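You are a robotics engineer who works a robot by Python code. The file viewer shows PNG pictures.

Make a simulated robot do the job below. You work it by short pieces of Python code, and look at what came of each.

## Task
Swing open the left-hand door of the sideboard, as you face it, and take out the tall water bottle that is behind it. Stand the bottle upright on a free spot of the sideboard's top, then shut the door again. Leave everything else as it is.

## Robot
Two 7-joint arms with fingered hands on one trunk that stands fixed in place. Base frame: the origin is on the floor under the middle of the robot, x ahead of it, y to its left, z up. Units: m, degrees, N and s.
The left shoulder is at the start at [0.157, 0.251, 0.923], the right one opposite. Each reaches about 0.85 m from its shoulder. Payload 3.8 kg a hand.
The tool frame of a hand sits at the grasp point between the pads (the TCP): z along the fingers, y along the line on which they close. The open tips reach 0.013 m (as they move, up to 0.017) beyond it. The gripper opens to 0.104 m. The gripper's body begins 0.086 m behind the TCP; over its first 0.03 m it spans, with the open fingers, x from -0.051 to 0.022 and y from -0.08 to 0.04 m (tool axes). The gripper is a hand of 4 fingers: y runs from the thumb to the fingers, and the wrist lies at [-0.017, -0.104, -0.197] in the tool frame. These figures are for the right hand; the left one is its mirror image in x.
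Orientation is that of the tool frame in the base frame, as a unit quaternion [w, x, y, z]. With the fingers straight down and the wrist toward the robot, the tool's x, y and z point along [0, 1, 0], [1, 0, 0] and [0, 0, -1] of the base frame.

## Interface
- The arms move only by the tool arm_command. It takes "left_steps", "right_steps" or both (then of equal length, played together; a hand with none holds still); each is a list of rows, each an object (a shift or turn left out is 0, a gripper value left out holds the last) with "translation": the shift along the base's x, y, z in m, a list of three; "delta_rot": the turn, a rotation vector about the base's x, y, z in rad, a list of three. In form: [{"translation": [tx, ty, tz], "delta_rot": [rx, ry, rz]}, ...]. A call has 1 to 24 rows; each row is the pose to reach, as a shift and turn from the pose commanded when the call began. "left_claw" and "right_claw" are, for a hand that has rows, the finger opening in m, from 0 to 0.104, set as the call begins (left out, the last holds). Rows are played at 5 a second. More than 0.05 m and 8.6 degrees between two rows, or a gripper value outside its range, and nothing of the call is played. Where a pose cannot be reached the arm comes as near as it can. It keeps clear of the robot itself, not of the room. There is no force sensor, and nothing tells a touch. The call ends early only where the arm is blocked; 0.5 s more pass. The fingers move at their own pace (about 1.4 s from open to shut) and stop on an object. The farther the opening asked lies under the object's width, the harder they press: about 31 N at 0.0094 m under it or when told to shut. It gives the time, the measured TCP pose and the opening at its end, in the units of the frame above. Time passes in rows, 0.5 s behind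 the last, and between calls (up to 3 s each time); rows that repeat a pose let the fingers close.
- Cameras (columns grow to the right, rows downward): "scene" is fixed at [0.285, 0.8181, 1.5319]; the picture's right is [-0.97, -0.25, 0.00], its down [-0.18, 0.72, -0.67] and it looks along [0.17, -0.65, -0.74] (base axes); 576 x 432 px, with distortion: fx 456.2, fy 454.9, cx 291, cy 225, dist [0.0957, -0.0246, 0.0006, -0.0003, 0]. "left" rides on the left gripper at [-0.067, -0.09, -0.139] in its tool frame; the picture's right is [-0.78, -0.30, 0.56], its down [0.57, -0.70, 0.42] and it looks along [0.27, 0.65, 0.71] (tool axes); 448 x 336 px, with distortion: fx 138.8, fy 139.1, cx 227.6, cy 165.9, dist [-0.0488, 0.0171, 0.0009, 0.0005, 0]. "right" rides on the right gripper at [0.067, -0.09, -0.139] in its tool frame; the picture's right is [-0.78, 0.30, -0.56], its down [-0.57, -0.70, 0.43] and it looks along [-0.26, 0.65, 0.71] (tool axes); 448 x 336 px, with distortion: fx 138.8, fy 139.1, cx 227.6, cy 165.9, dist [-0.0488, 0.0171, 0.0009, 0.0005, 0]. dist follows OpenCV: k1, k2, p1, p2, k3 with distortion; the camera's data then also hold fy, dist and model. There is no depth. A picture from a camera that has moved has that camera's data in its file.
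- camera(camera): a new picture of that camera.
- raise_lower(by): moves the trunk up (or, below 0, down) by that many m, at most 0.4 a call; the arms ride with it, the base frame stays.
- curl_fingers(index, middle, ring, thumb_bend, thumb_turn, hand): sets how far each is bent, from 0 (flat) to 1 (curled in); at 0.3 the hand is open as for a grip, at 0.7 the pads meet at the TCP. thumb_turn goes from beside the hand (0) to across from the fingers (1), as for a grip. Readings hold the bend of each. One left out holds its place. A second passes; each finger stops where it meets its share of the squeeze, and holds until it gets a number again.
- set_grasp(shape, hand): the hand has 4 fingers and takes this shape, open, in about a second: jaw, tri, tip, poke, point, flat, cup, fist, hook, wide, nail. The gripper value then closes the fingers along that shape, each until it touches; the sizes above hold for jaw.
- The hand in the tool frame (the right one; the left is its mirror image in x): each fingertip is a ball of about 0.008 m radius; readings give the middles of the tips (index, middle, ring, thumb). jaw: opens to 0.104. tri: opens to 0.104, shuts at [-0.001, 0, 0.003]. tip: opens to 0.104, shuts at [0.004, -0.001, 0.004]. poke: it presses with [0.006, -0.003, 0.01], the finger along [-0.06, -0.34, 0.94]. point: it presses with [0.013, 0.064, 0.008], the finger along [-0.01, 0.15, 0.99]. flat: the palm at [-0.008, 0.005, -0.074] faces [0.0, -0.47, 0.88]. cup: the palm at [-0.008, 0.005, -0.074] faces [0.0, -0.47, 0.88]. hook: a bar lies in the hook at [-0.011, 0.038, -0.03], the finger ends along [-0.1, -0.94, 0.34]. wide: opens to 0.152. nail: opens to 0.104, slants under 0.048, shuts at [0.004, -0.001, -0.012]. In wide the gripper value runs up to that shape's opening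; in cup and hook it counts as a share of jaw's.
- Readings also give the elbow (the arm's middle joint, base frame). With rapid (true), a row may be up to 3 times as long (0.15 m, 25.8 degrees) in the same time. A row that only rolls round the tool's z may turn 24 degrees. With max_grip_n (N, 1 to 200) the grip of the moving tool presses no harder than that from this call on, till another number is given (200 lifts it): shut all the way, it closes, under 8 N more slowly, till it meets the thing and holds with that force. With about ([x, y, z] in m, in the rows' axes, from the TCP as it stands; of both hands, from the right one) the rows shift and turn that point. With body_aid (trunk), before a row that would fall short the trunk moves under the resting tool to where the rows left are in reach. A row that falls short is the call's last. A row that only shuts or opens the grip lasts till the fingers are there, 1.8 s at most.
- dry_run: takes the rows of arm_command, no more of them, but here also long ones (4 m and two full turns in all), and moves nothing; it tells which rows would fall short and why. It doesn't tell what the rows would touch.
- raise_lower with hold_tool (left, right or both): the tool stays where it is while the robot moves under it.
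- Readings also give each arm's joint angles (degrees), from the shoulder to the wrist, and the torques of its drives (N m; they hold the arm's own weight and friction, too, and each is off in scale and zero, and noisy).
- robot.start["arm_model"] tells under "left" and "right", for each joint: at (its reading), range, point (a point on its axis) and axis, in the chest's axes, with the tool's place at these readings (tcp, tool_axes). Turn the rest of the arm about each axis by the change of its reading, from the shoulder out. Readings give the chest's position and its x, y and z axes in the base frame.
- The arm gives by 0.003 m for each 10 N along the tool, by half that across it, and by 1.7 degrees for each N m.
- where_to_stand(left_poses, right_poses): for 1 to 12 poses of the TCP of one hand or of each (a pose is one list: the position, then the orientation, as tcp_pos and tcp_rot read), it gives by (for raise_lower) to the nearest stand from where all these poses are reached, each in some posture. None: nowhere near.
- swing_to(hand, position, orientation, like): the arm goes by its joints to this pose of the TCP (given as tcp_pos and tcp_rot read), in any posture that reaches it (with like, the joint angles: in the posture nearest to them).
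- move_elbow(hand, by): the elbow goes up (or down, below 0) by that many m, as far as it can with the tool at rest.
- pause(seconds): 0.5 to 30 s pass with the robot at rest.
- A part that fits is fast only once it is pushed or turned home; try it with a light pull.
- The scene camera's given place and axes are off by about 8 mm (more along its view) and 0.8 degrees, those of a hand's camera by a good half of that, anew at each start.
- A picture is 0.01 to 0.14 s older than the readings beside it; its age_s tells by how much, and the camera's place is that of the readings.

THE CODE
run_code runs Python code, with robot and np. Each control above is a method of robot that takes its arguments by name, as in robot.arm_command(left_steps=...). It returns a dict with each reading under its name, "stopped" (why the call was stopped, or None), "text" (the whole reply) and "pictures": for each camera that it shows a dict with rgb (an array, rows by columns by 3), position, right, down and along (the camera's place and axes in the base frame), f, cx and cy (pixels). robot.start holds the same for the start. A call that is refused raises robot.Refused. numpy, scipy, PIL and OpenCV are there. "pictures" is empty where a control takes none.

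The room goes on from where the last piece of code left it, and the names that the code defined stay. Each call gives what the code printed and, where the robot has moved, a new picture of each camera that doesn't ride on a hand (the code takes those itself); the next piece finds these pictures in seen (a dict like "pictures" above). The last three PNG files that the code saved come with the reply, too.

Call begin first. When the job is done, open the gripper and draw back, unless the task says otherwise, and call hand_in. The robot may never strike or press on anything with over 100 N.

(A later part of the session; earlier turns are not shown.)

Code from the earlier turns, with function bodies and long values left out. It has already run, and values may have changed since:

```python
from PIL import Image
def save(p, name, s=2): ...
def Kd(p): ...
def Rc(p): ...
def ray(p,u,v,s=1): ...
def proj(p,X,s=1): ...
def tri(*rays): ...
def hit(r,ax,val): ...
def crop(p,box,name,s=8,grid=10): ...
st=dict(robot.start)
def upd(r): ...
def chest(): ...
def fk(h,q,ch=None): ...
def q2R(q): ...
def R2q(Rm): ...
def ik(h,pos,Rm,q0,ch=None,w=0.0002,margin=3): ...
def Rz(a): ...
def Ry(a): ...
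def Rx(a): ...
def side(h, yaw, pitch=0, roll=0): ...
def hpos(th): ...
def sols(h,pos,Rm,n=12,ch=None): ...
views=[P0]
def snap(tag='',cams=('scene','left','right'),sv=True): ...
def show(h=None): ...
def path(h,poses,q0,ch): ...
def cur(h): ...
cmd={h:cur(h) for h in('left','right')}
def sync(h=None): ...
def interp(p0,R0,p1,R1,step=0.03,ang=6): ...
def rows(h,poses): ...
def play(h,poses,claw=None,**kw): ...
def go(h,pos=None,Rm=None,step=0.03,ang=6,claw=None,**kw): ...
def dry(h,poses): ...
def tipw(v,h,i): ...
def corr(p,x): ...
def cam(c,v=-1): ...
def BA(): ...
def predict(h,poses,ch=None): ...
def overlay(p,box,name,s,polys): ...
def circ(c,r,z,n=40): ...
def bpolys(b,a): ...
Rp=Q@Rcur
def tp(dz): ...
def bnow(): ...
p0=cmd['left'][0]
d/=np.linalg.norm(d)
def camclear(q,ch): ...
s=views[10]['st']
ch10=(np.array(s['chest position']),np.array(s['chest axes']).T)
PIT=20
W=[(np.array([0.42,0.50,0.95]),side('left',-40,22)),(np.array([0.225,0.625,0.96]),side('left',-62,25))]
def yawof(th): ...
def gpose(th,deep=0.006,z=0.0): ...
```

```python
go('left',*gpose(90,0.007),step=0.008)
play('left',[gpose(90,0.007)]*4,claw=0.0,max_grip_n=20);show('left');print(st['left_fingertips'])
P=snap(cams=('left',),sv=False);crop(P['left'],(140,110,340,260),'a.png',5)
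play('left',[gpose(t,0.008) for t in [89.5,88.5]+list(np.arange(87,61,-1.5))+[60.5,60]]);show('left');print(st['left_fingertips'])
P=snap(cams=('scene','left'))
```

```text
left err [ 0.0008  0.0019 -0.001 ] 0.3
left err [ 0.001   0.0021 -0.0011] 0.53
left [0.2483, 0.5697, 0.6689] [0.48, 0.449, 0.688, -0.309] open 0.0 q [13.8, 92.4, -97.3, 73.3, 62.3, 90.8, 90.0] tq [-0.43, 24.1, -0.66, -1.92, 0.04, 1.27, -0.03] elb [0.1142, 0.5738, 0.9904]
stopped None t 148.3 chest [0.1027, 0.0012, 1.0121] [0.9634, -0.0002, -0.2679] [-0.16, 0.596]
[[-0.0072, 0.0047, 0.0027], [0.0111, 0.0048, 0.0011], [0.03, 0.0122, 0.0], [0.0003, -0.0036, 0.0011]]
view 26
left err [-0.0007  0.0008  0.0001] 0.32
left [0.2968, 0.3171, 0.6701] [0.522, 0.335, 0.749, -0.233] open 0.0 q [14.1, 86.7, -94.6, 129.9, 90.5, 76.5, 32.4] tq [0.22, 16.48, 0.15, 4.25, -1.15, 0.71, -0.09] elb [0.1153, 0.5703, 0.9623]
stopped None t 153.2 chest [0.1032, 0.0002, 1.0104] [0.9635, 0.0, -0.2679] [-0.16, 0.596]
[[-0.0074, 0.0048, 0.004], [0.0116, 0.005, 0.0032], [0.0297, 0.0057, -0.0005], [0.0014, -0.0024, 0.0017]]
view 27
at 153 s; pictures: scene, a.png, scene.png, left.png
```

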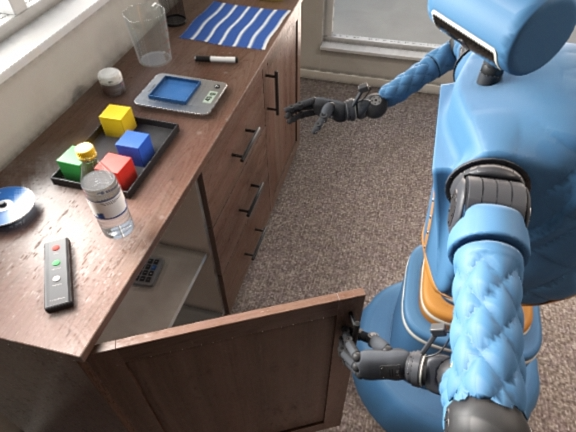

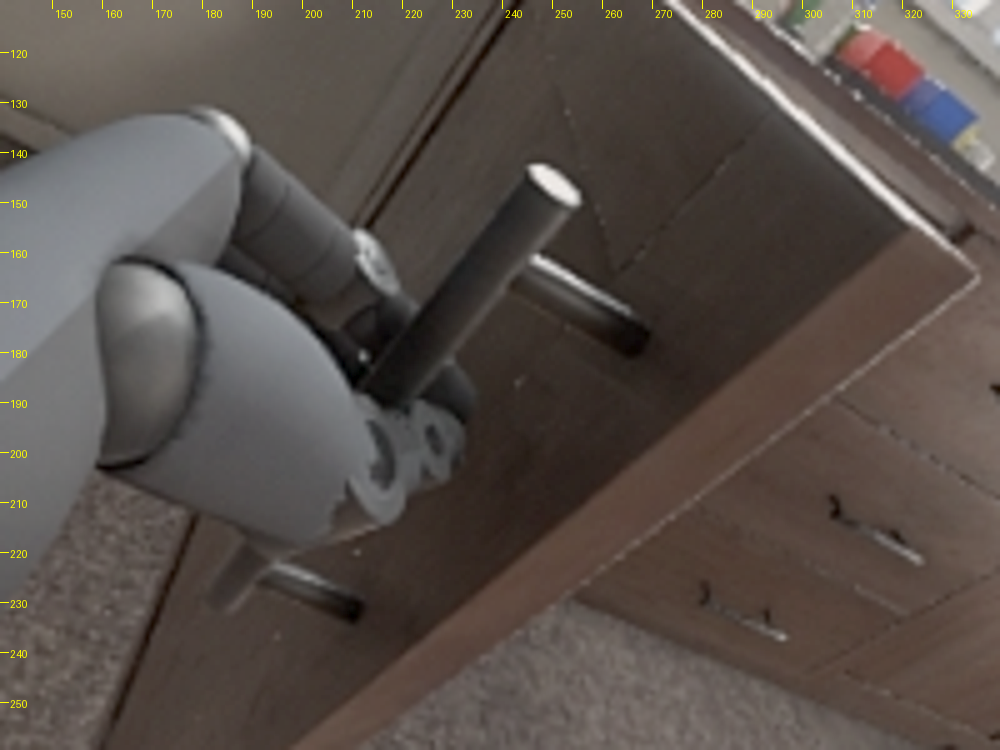

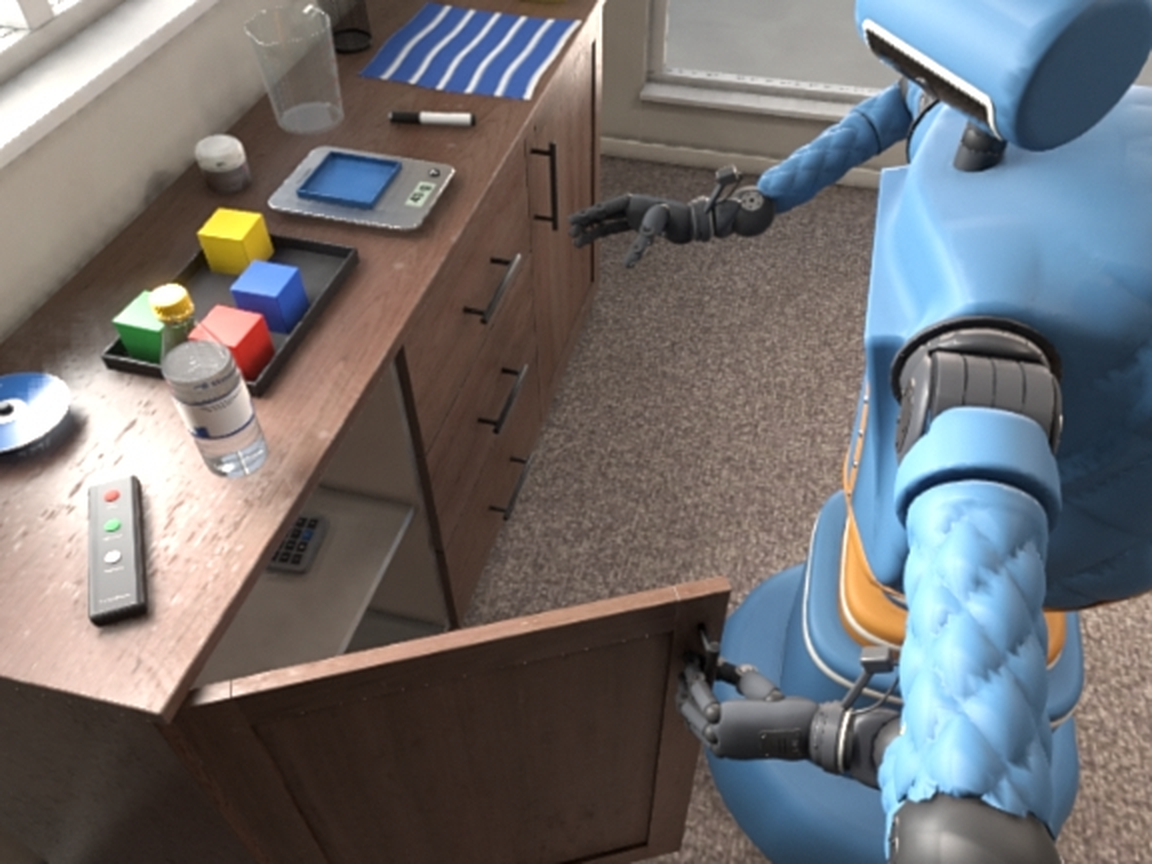

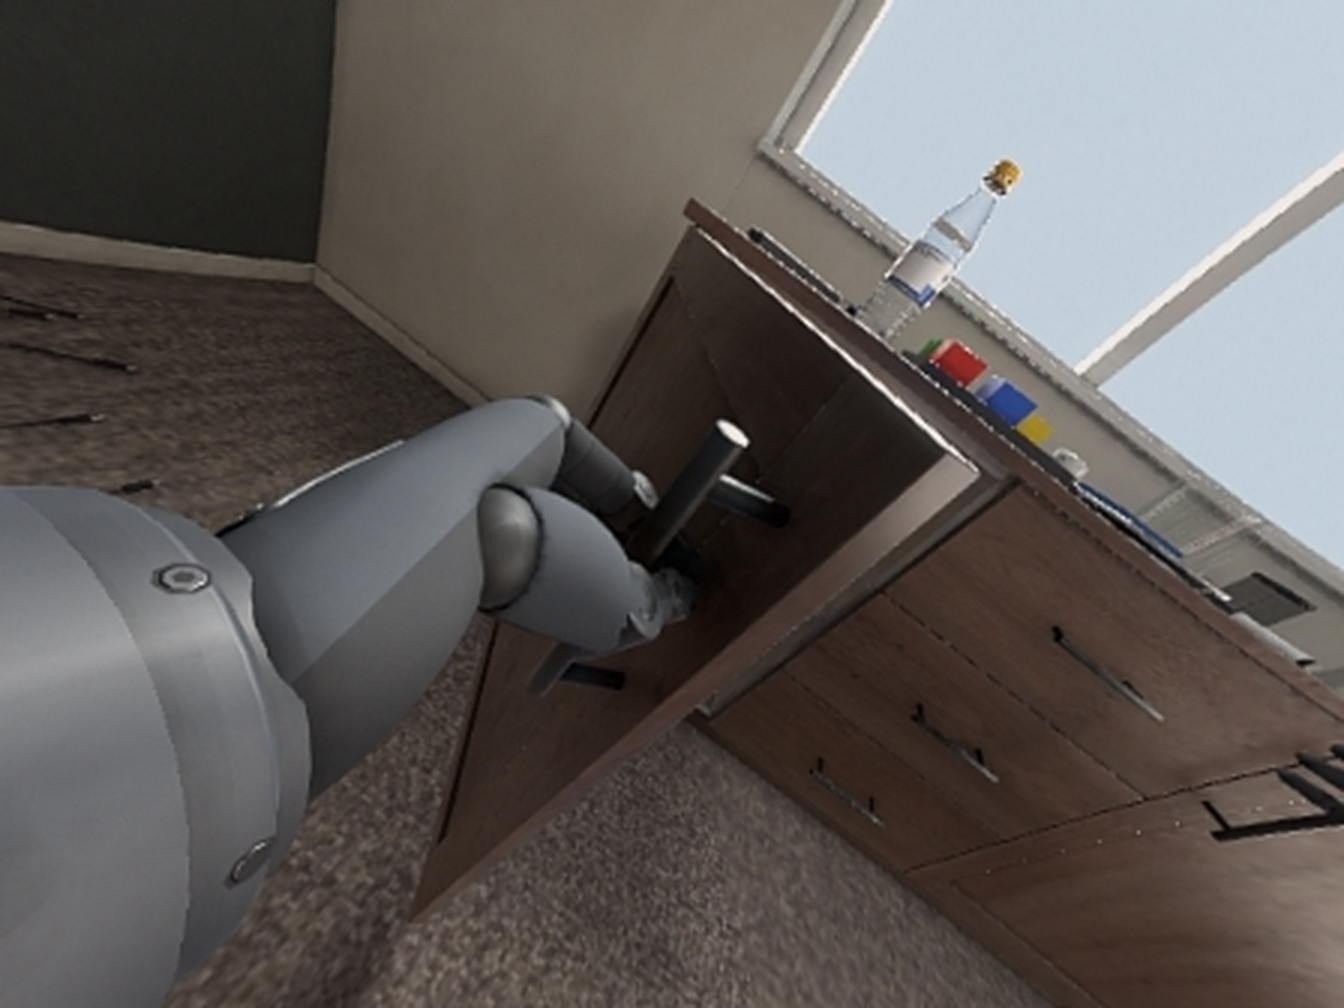

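```python
ok=play('left',[gpose(t,0.010) for t in [59.5]+list(np.arange(58,30.9,-1.5))+[30.3,30]]);show('left')
if ok:
    ok=play('left',[gpose(t,0.010) for t in [29.5]+list(np.arange(28,6.9,-1.5))+[6,5,4.4,4]]);show('left')
print(st['left_fingertips'])
P=snap()
```

```text
left err [-0.0006  0.0006  0.0009] 0.42
left [0.4673, 0.1237, 0.6709] [0.554, 0.213, 0.792, -0.145] open 0.0 q [30.7, 37.2, -80.1, 126.4, 126.6, 91.5, -14.0] tq [4.49, 5.06, 3.29, 5.48, -1.22, 0.47, -0.18] elb [0.198, 0.4233, 0.7416]
stopped None t 158.7 chest [0.1035, -0.0012, 1.0094] [0.9627, 0.0002, -0.2705] [-0.16, 0.596]
left err [ 0.0019 -0.002   0.0002] 0.34
left [0.6783, 0.0428, 0.6702] [0.569, 0.105, 0.813, -0.07] open 0.0 q [50.1, 4.3, -67.1, 79.5, 138.7, 87.3, -13.9] tq [9.75, -1.91, 4.03, 4.16, -1.15, 1.41, -0.1] elb [0.3132, 0.2475, 0.7432]
stopped None t 163.2 chest [0.1054, -0.0023, 1.0096] [0.9622, 0.0004, -0.2722] [-0.16, 0.596]
[[-0.0068, 0.0036, 0.0039], [0.0106, 0.0029, 0.0022], [0.03, 0.0037, 0.0008], [0.0014, -0.0024, 0.0017]]
view 28
at 163 s; pictures: scene, scene.png, left.png, right.png
```

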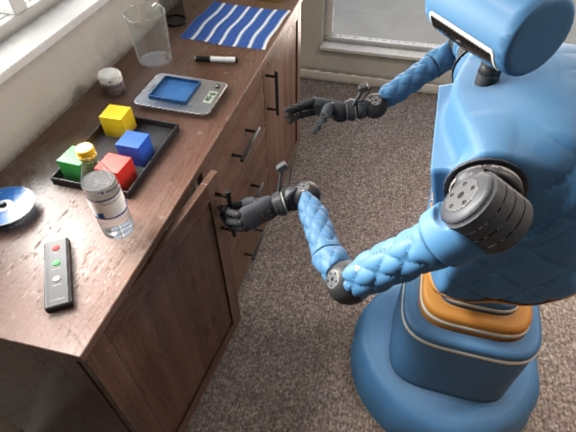

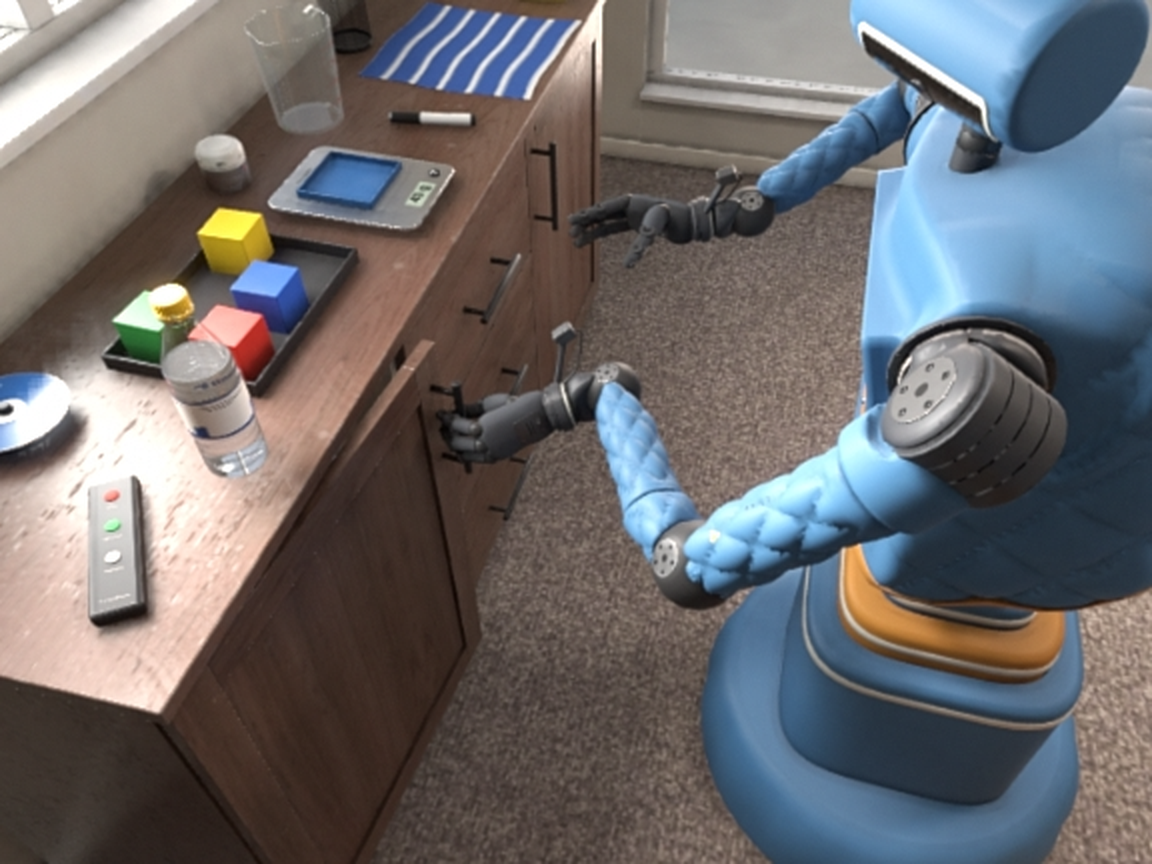

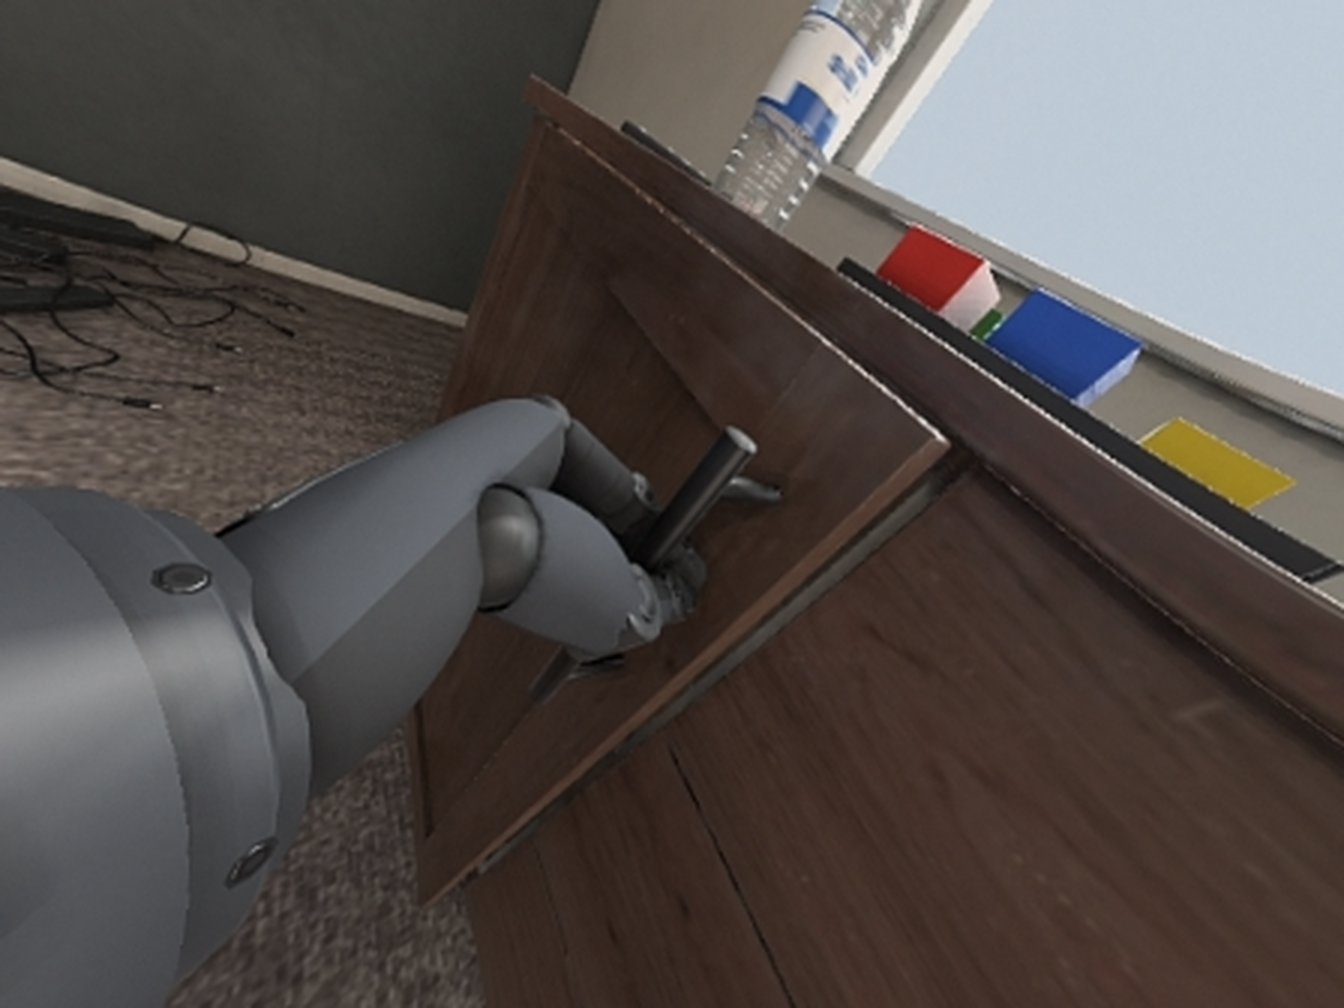

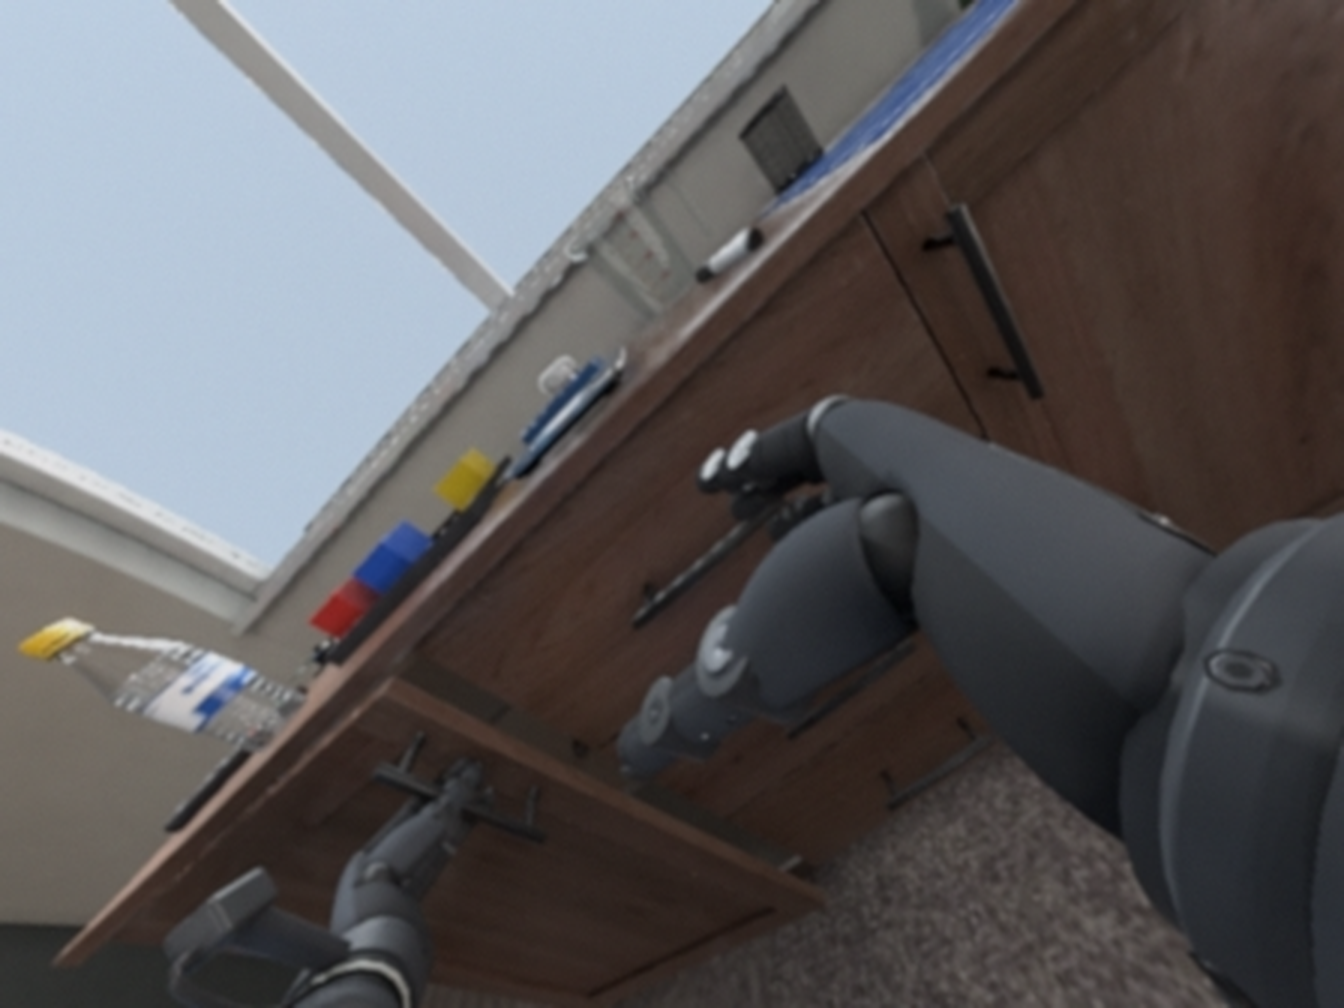

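```python
play('left',[gpose(t,0.010) for t in [3.4,2.8,2.2,1.6,1.0,0.5,0]]);show('left')
p0,R0=gpose(0,0.010)
for dx in np.arange(0.003,0.022,0.003):
    go('left',p0+[dx,0,0],R0)
    e=cur('left')[0]-cmd['left'][0];print(round(dx,3),st['left_tcp_pos'],st['left_joint torques'])
    if e[0]<-0.0028: break
P=snap(sv=False)
crop(P['scene'],(170,150,290,340),'a.png',6);crop(views[1]['scene'],(170,150,290,340),'b.png',6);save(P['left'],'left.png',3)
```

```text
left err [ 0.0017 -0.0021 -0.0018] 0.47
left [0.7125, 0.0393, 0.6682] [0.568, 0.088, 0.816, -0.058] open 0.0 q [54.4, -0.4, -65.6, 68.6, 140.4, 84.6, -11.8] tq [9.67, -0.81, 3.73, 4.76, -1.21, 2.2, -0.1] elb [0.3327, 0.2198, 0.7622]
stopped None t 164.9 chest [0.1059, -0.0026, 1.0096] [0.9621, 0.0006, -0.2727] [-0.16, 0.596]
left err [ 0.0009 -0.0018 -0.0014] 0.47
0.003 [0.7147, 0.0396, 0.6686] [10.92, -1.81, 4.11, 3.95, -1.32, 1.94, -0.04]
left err [ 0.0013 -0.0038 -0.0013] 0.47
0.006 [0.7181, 0.0376, 0.6687] [10.17, -0.85, 3.92, 4.03, -0.91, 1.66, -0.16]
left err [-0.0006 -0.0028 -0.0015] 0.47
0.009 [0.7192, 0.0386, 0.6685] [10.78, -0.2, 4.4, 3.1, -0.92, 1.71, -0.1]
left err [-0.0004 -0.0026  0.0003] 0.52
0.012 [0.7224, 0.0388, 0.6703] [11.63, 0.88, 4.86, 3.36, -1.42, 1.8, -0.06]
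left err [-0.0031 -0.0023  0.0003] 0.47
0.015 [0.7227, 0.0391, 0.6703] [13.33, 1.59, 5.65, 2.4, -1.56, 1.04, -0.07]
view 29
at 167 s; pictures: scene, a.png, b.png, left.png
```

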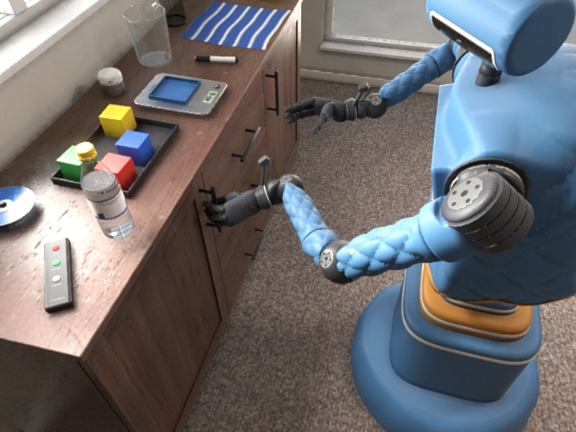

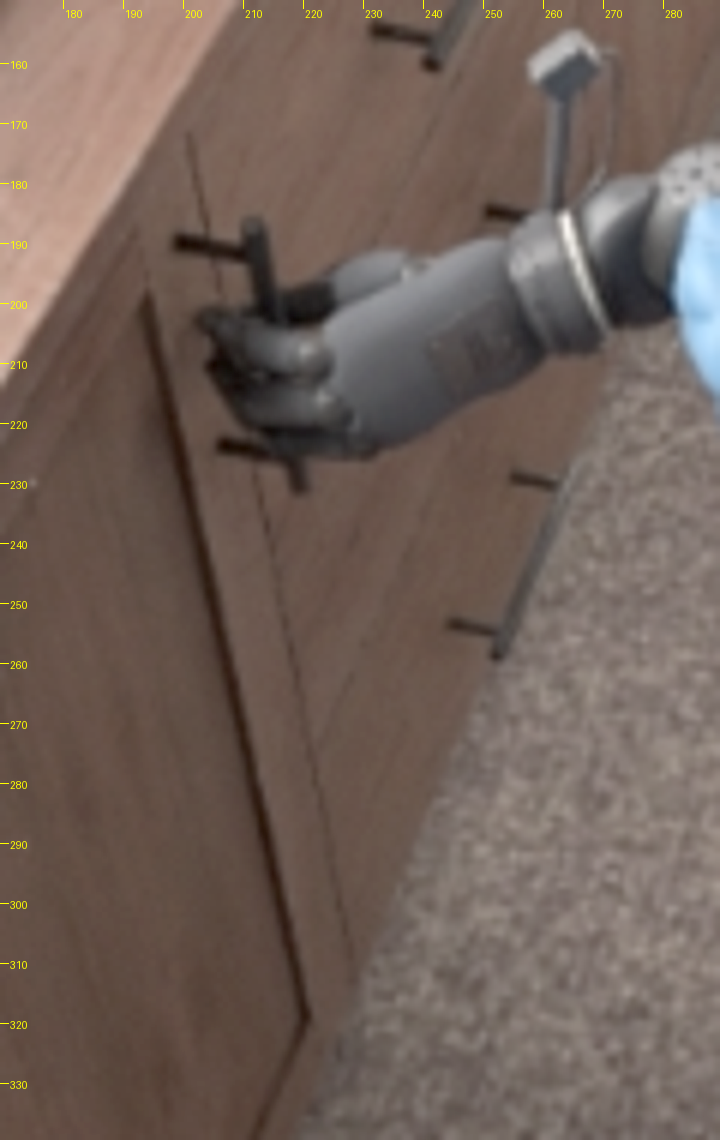

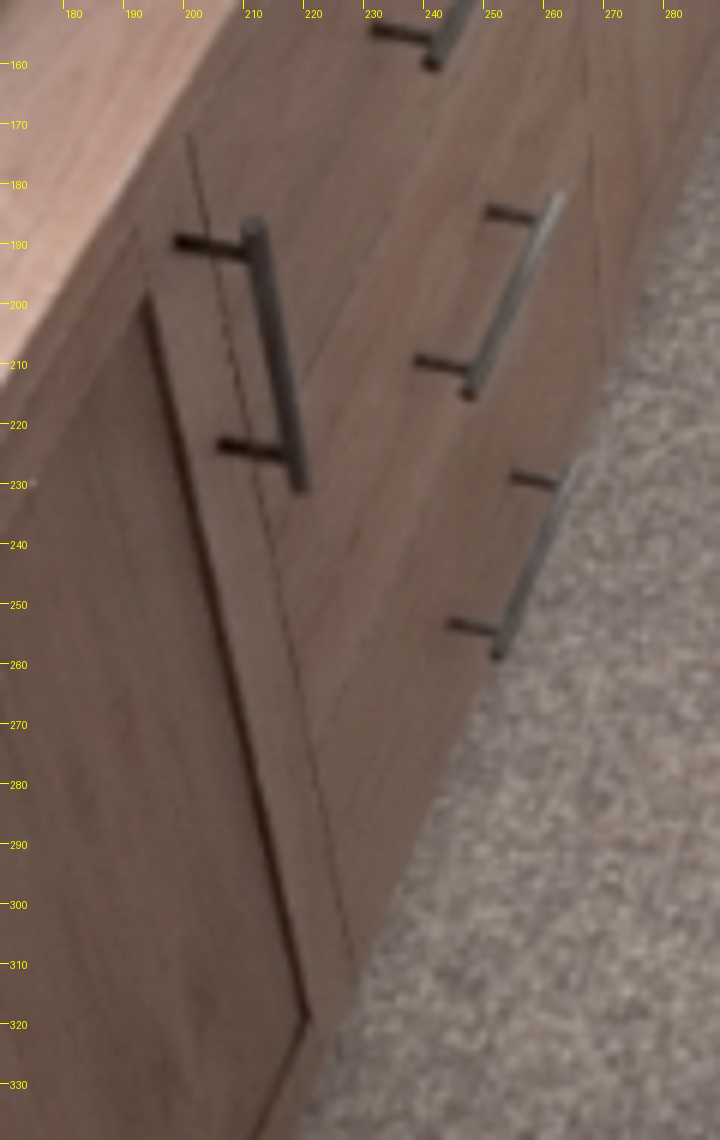

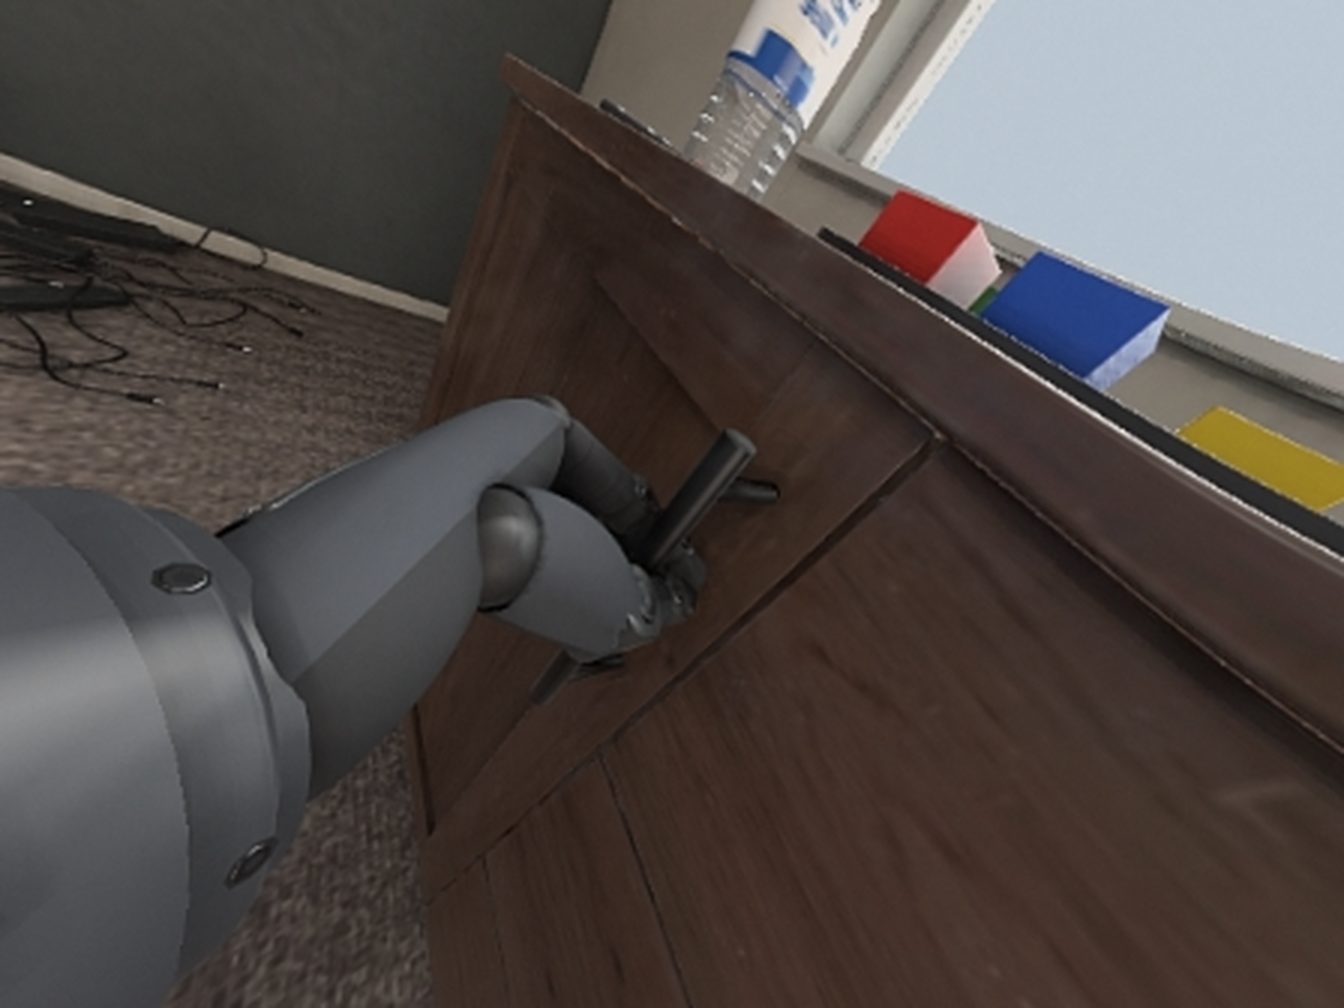

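```python
play('left',[(p0+[0.010,0,0],R0),(p0+[0.008,0,0],R0),(p0+[0.006,0,0],R0),(p0+[0.005,0,0],R0),(p0+[0.005,0,0],R0)],claw=0.04);show('left');print(st['left_fingertips'])
d=R0[:,2].copy();d[2]=0;d/=np.linalg.norm(d)
go('left',p0-d*0.06,R0,step=0.008)
go('left',[0.56,0.10,0.72],side('left',-20,12),step=0.02,claw=0.104,max_grip_n=200)
upd(robot.raise_lower(by=0.15));sync();upd(robot.pause(seconds=2));show()
P=snap(sv=False);save(P['scene'],'scene.png',2);save(P['left'],'left.png',3)
A=views[1]['scene']['rgb'].astype(float);B=P['scene']['rgb'].astype(float)
B*=A[:, :300].mean()/B[:, :300].mean()
Image.fromarray(np.clip(np.abs(A-B)*3,0,255).astype(np.uint8)).resize((1152,864)).save('diff.png')
```

```text
left err [-0.0007  0.0003 -0.0019] 0.56
left [0.7151, 0.0417, 0.6681] [0.567, 0.088, 0.817, -0.059] open 0.0413 q [54.2, -0.4, -64.8, 68.1, 140.2, 83.8, -12.1] tq [12.09, -5.63, 3.15, 5.56, -1.63, -0.09, -0.18] elb [0.3318, 0.2243, 0.76]
stopped None t 168.9 chest [0.1035, -0.0021, 1.0088] [0.9624, 0.0004, -0.2718] [-0.16, 0.596]
[[-0.0095, 0.0298, 0.0038], [0.0104, 0.0277, 0.0041], [0.0324, 0.0284, 0.0008], [0.0006, -0.0287, 0.0038]]
left err [-0.0002 -0.0003 -0.0007] 0.56
left err [-0.002   0.0005  0.    ] 0.47
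left [0.5596, 0.1008, 0.8699] [0.616, 0.136, 0.768, -0.11] open 0.1036 q [13.4, 7.0, -41.6, 106.7, 118.9, 66.4, -30.6] tq [6.64, -3.74, 1.04, 7.1, -1.31, -0.49, -0.17] elb [0.1239, 0.2702, 0.8403]
right [0.5491, -0.2809, 0.897] [-0.296, 0.68, 0.352, 0.571] open 0.1035 q [16.5, 65.7, -40.8, 112.7, 126.8, 22.0, 16.5] tq [8.15, 8.77, 4.19, 3.0, -0.59, 0.62, 0.01] elb [0.1119, -0.5381, 1.0138]
stopped None t 177.7 chest [0.0484, -0.0008, 1.1598] [0.9923, 0.0001, -0.1236] [-0.31, 0.446]
view 30
at 178 s; pictures: scene, scene.png, left.png, diff.png
```

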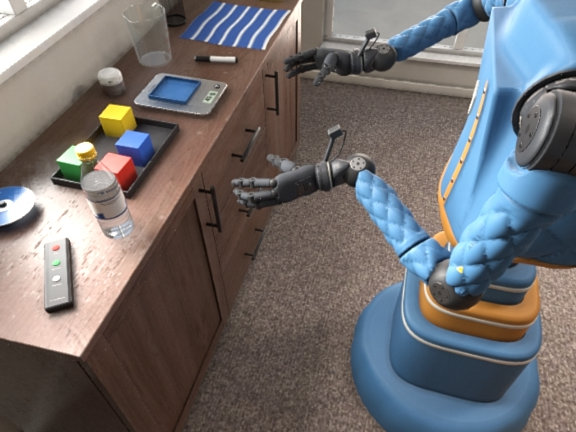

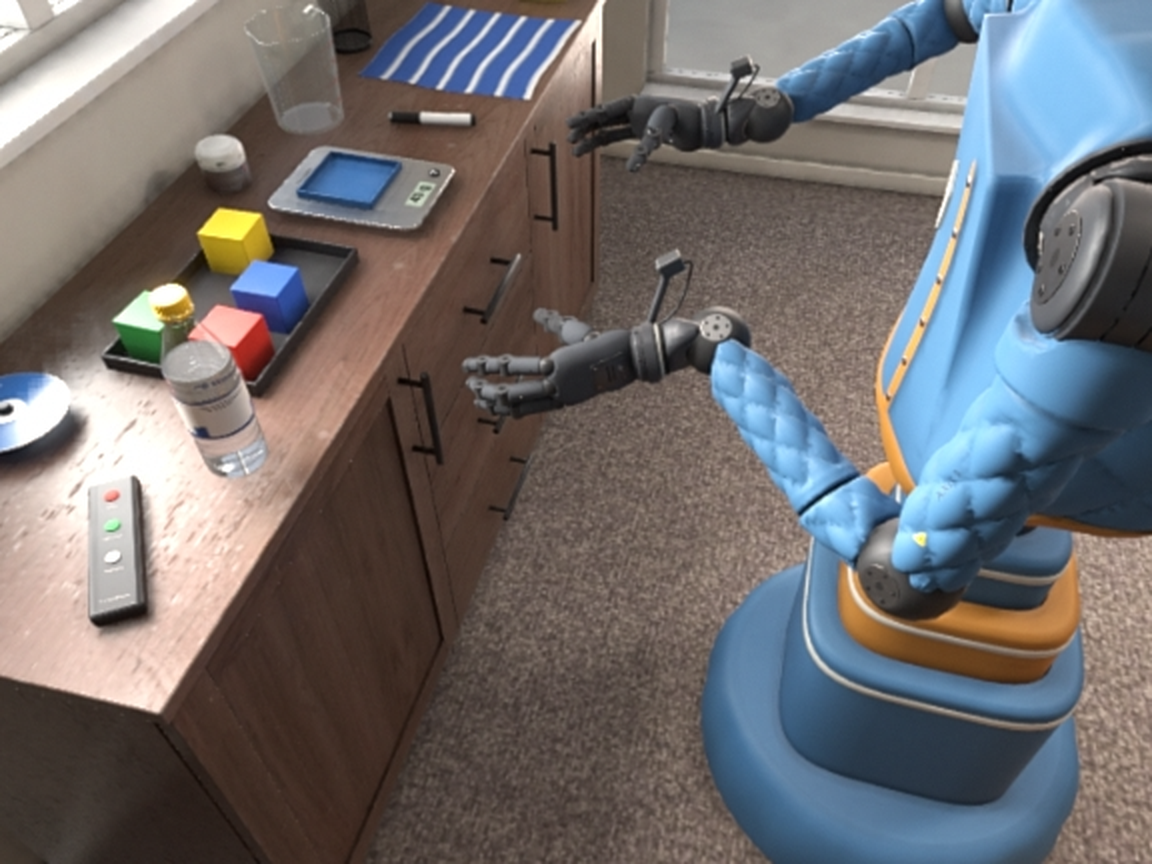

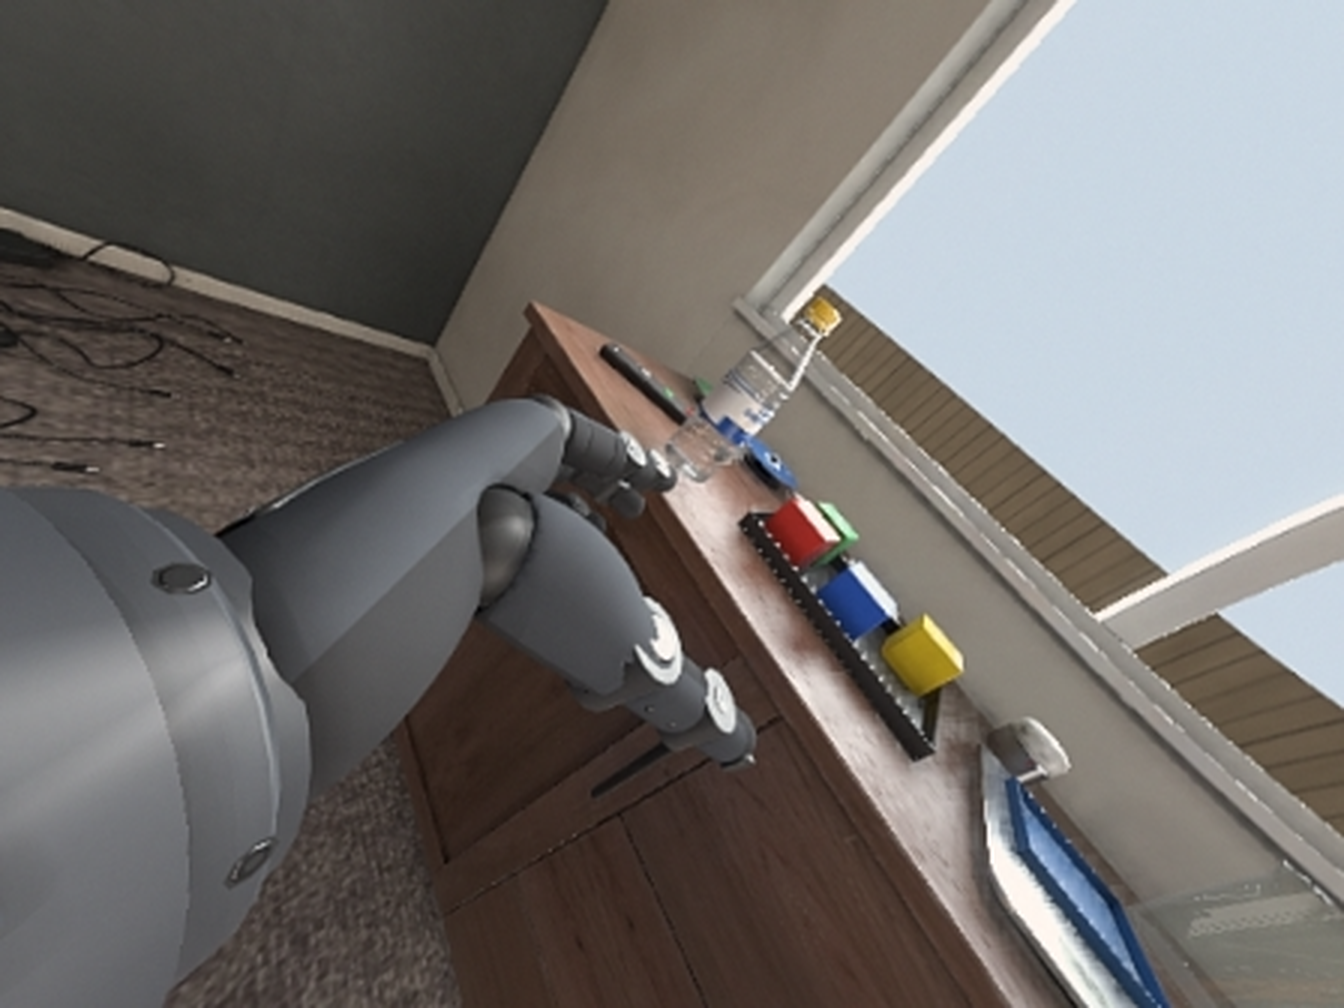

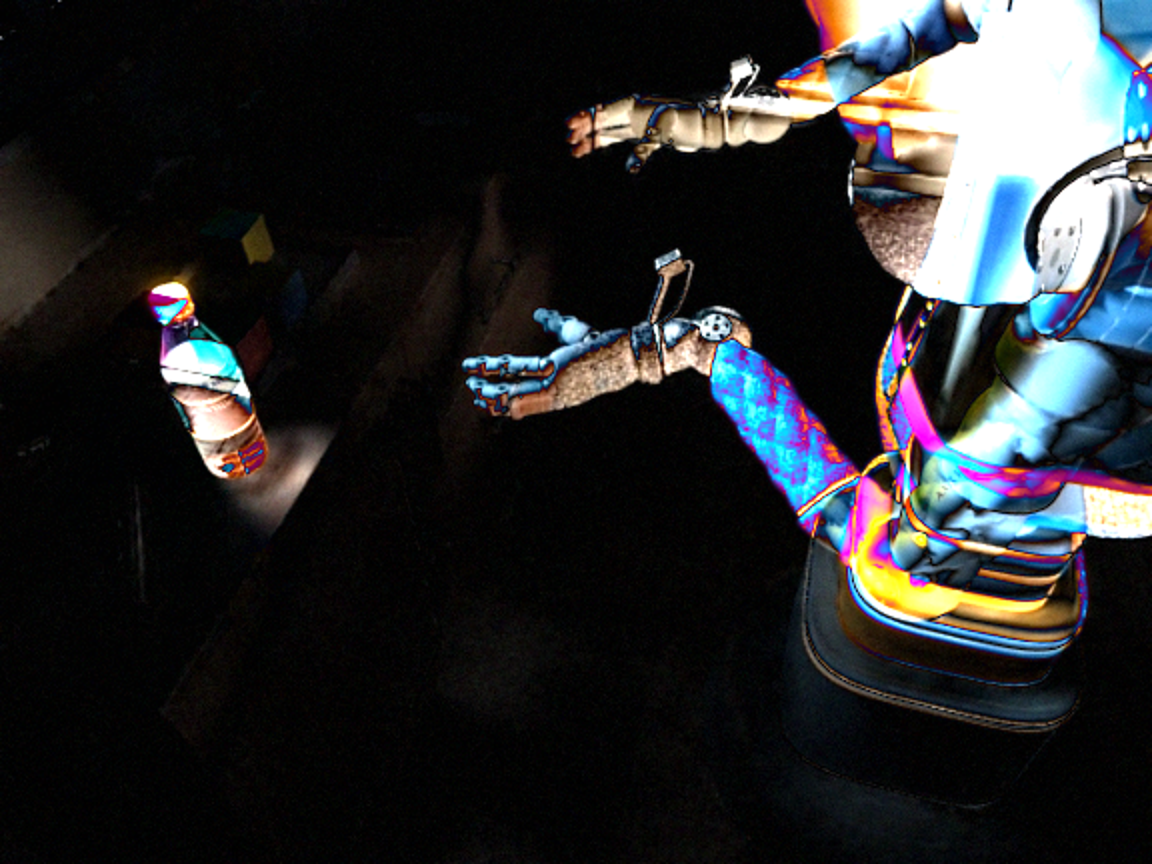

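Request:
hand_in()

```text
Handed in.
```

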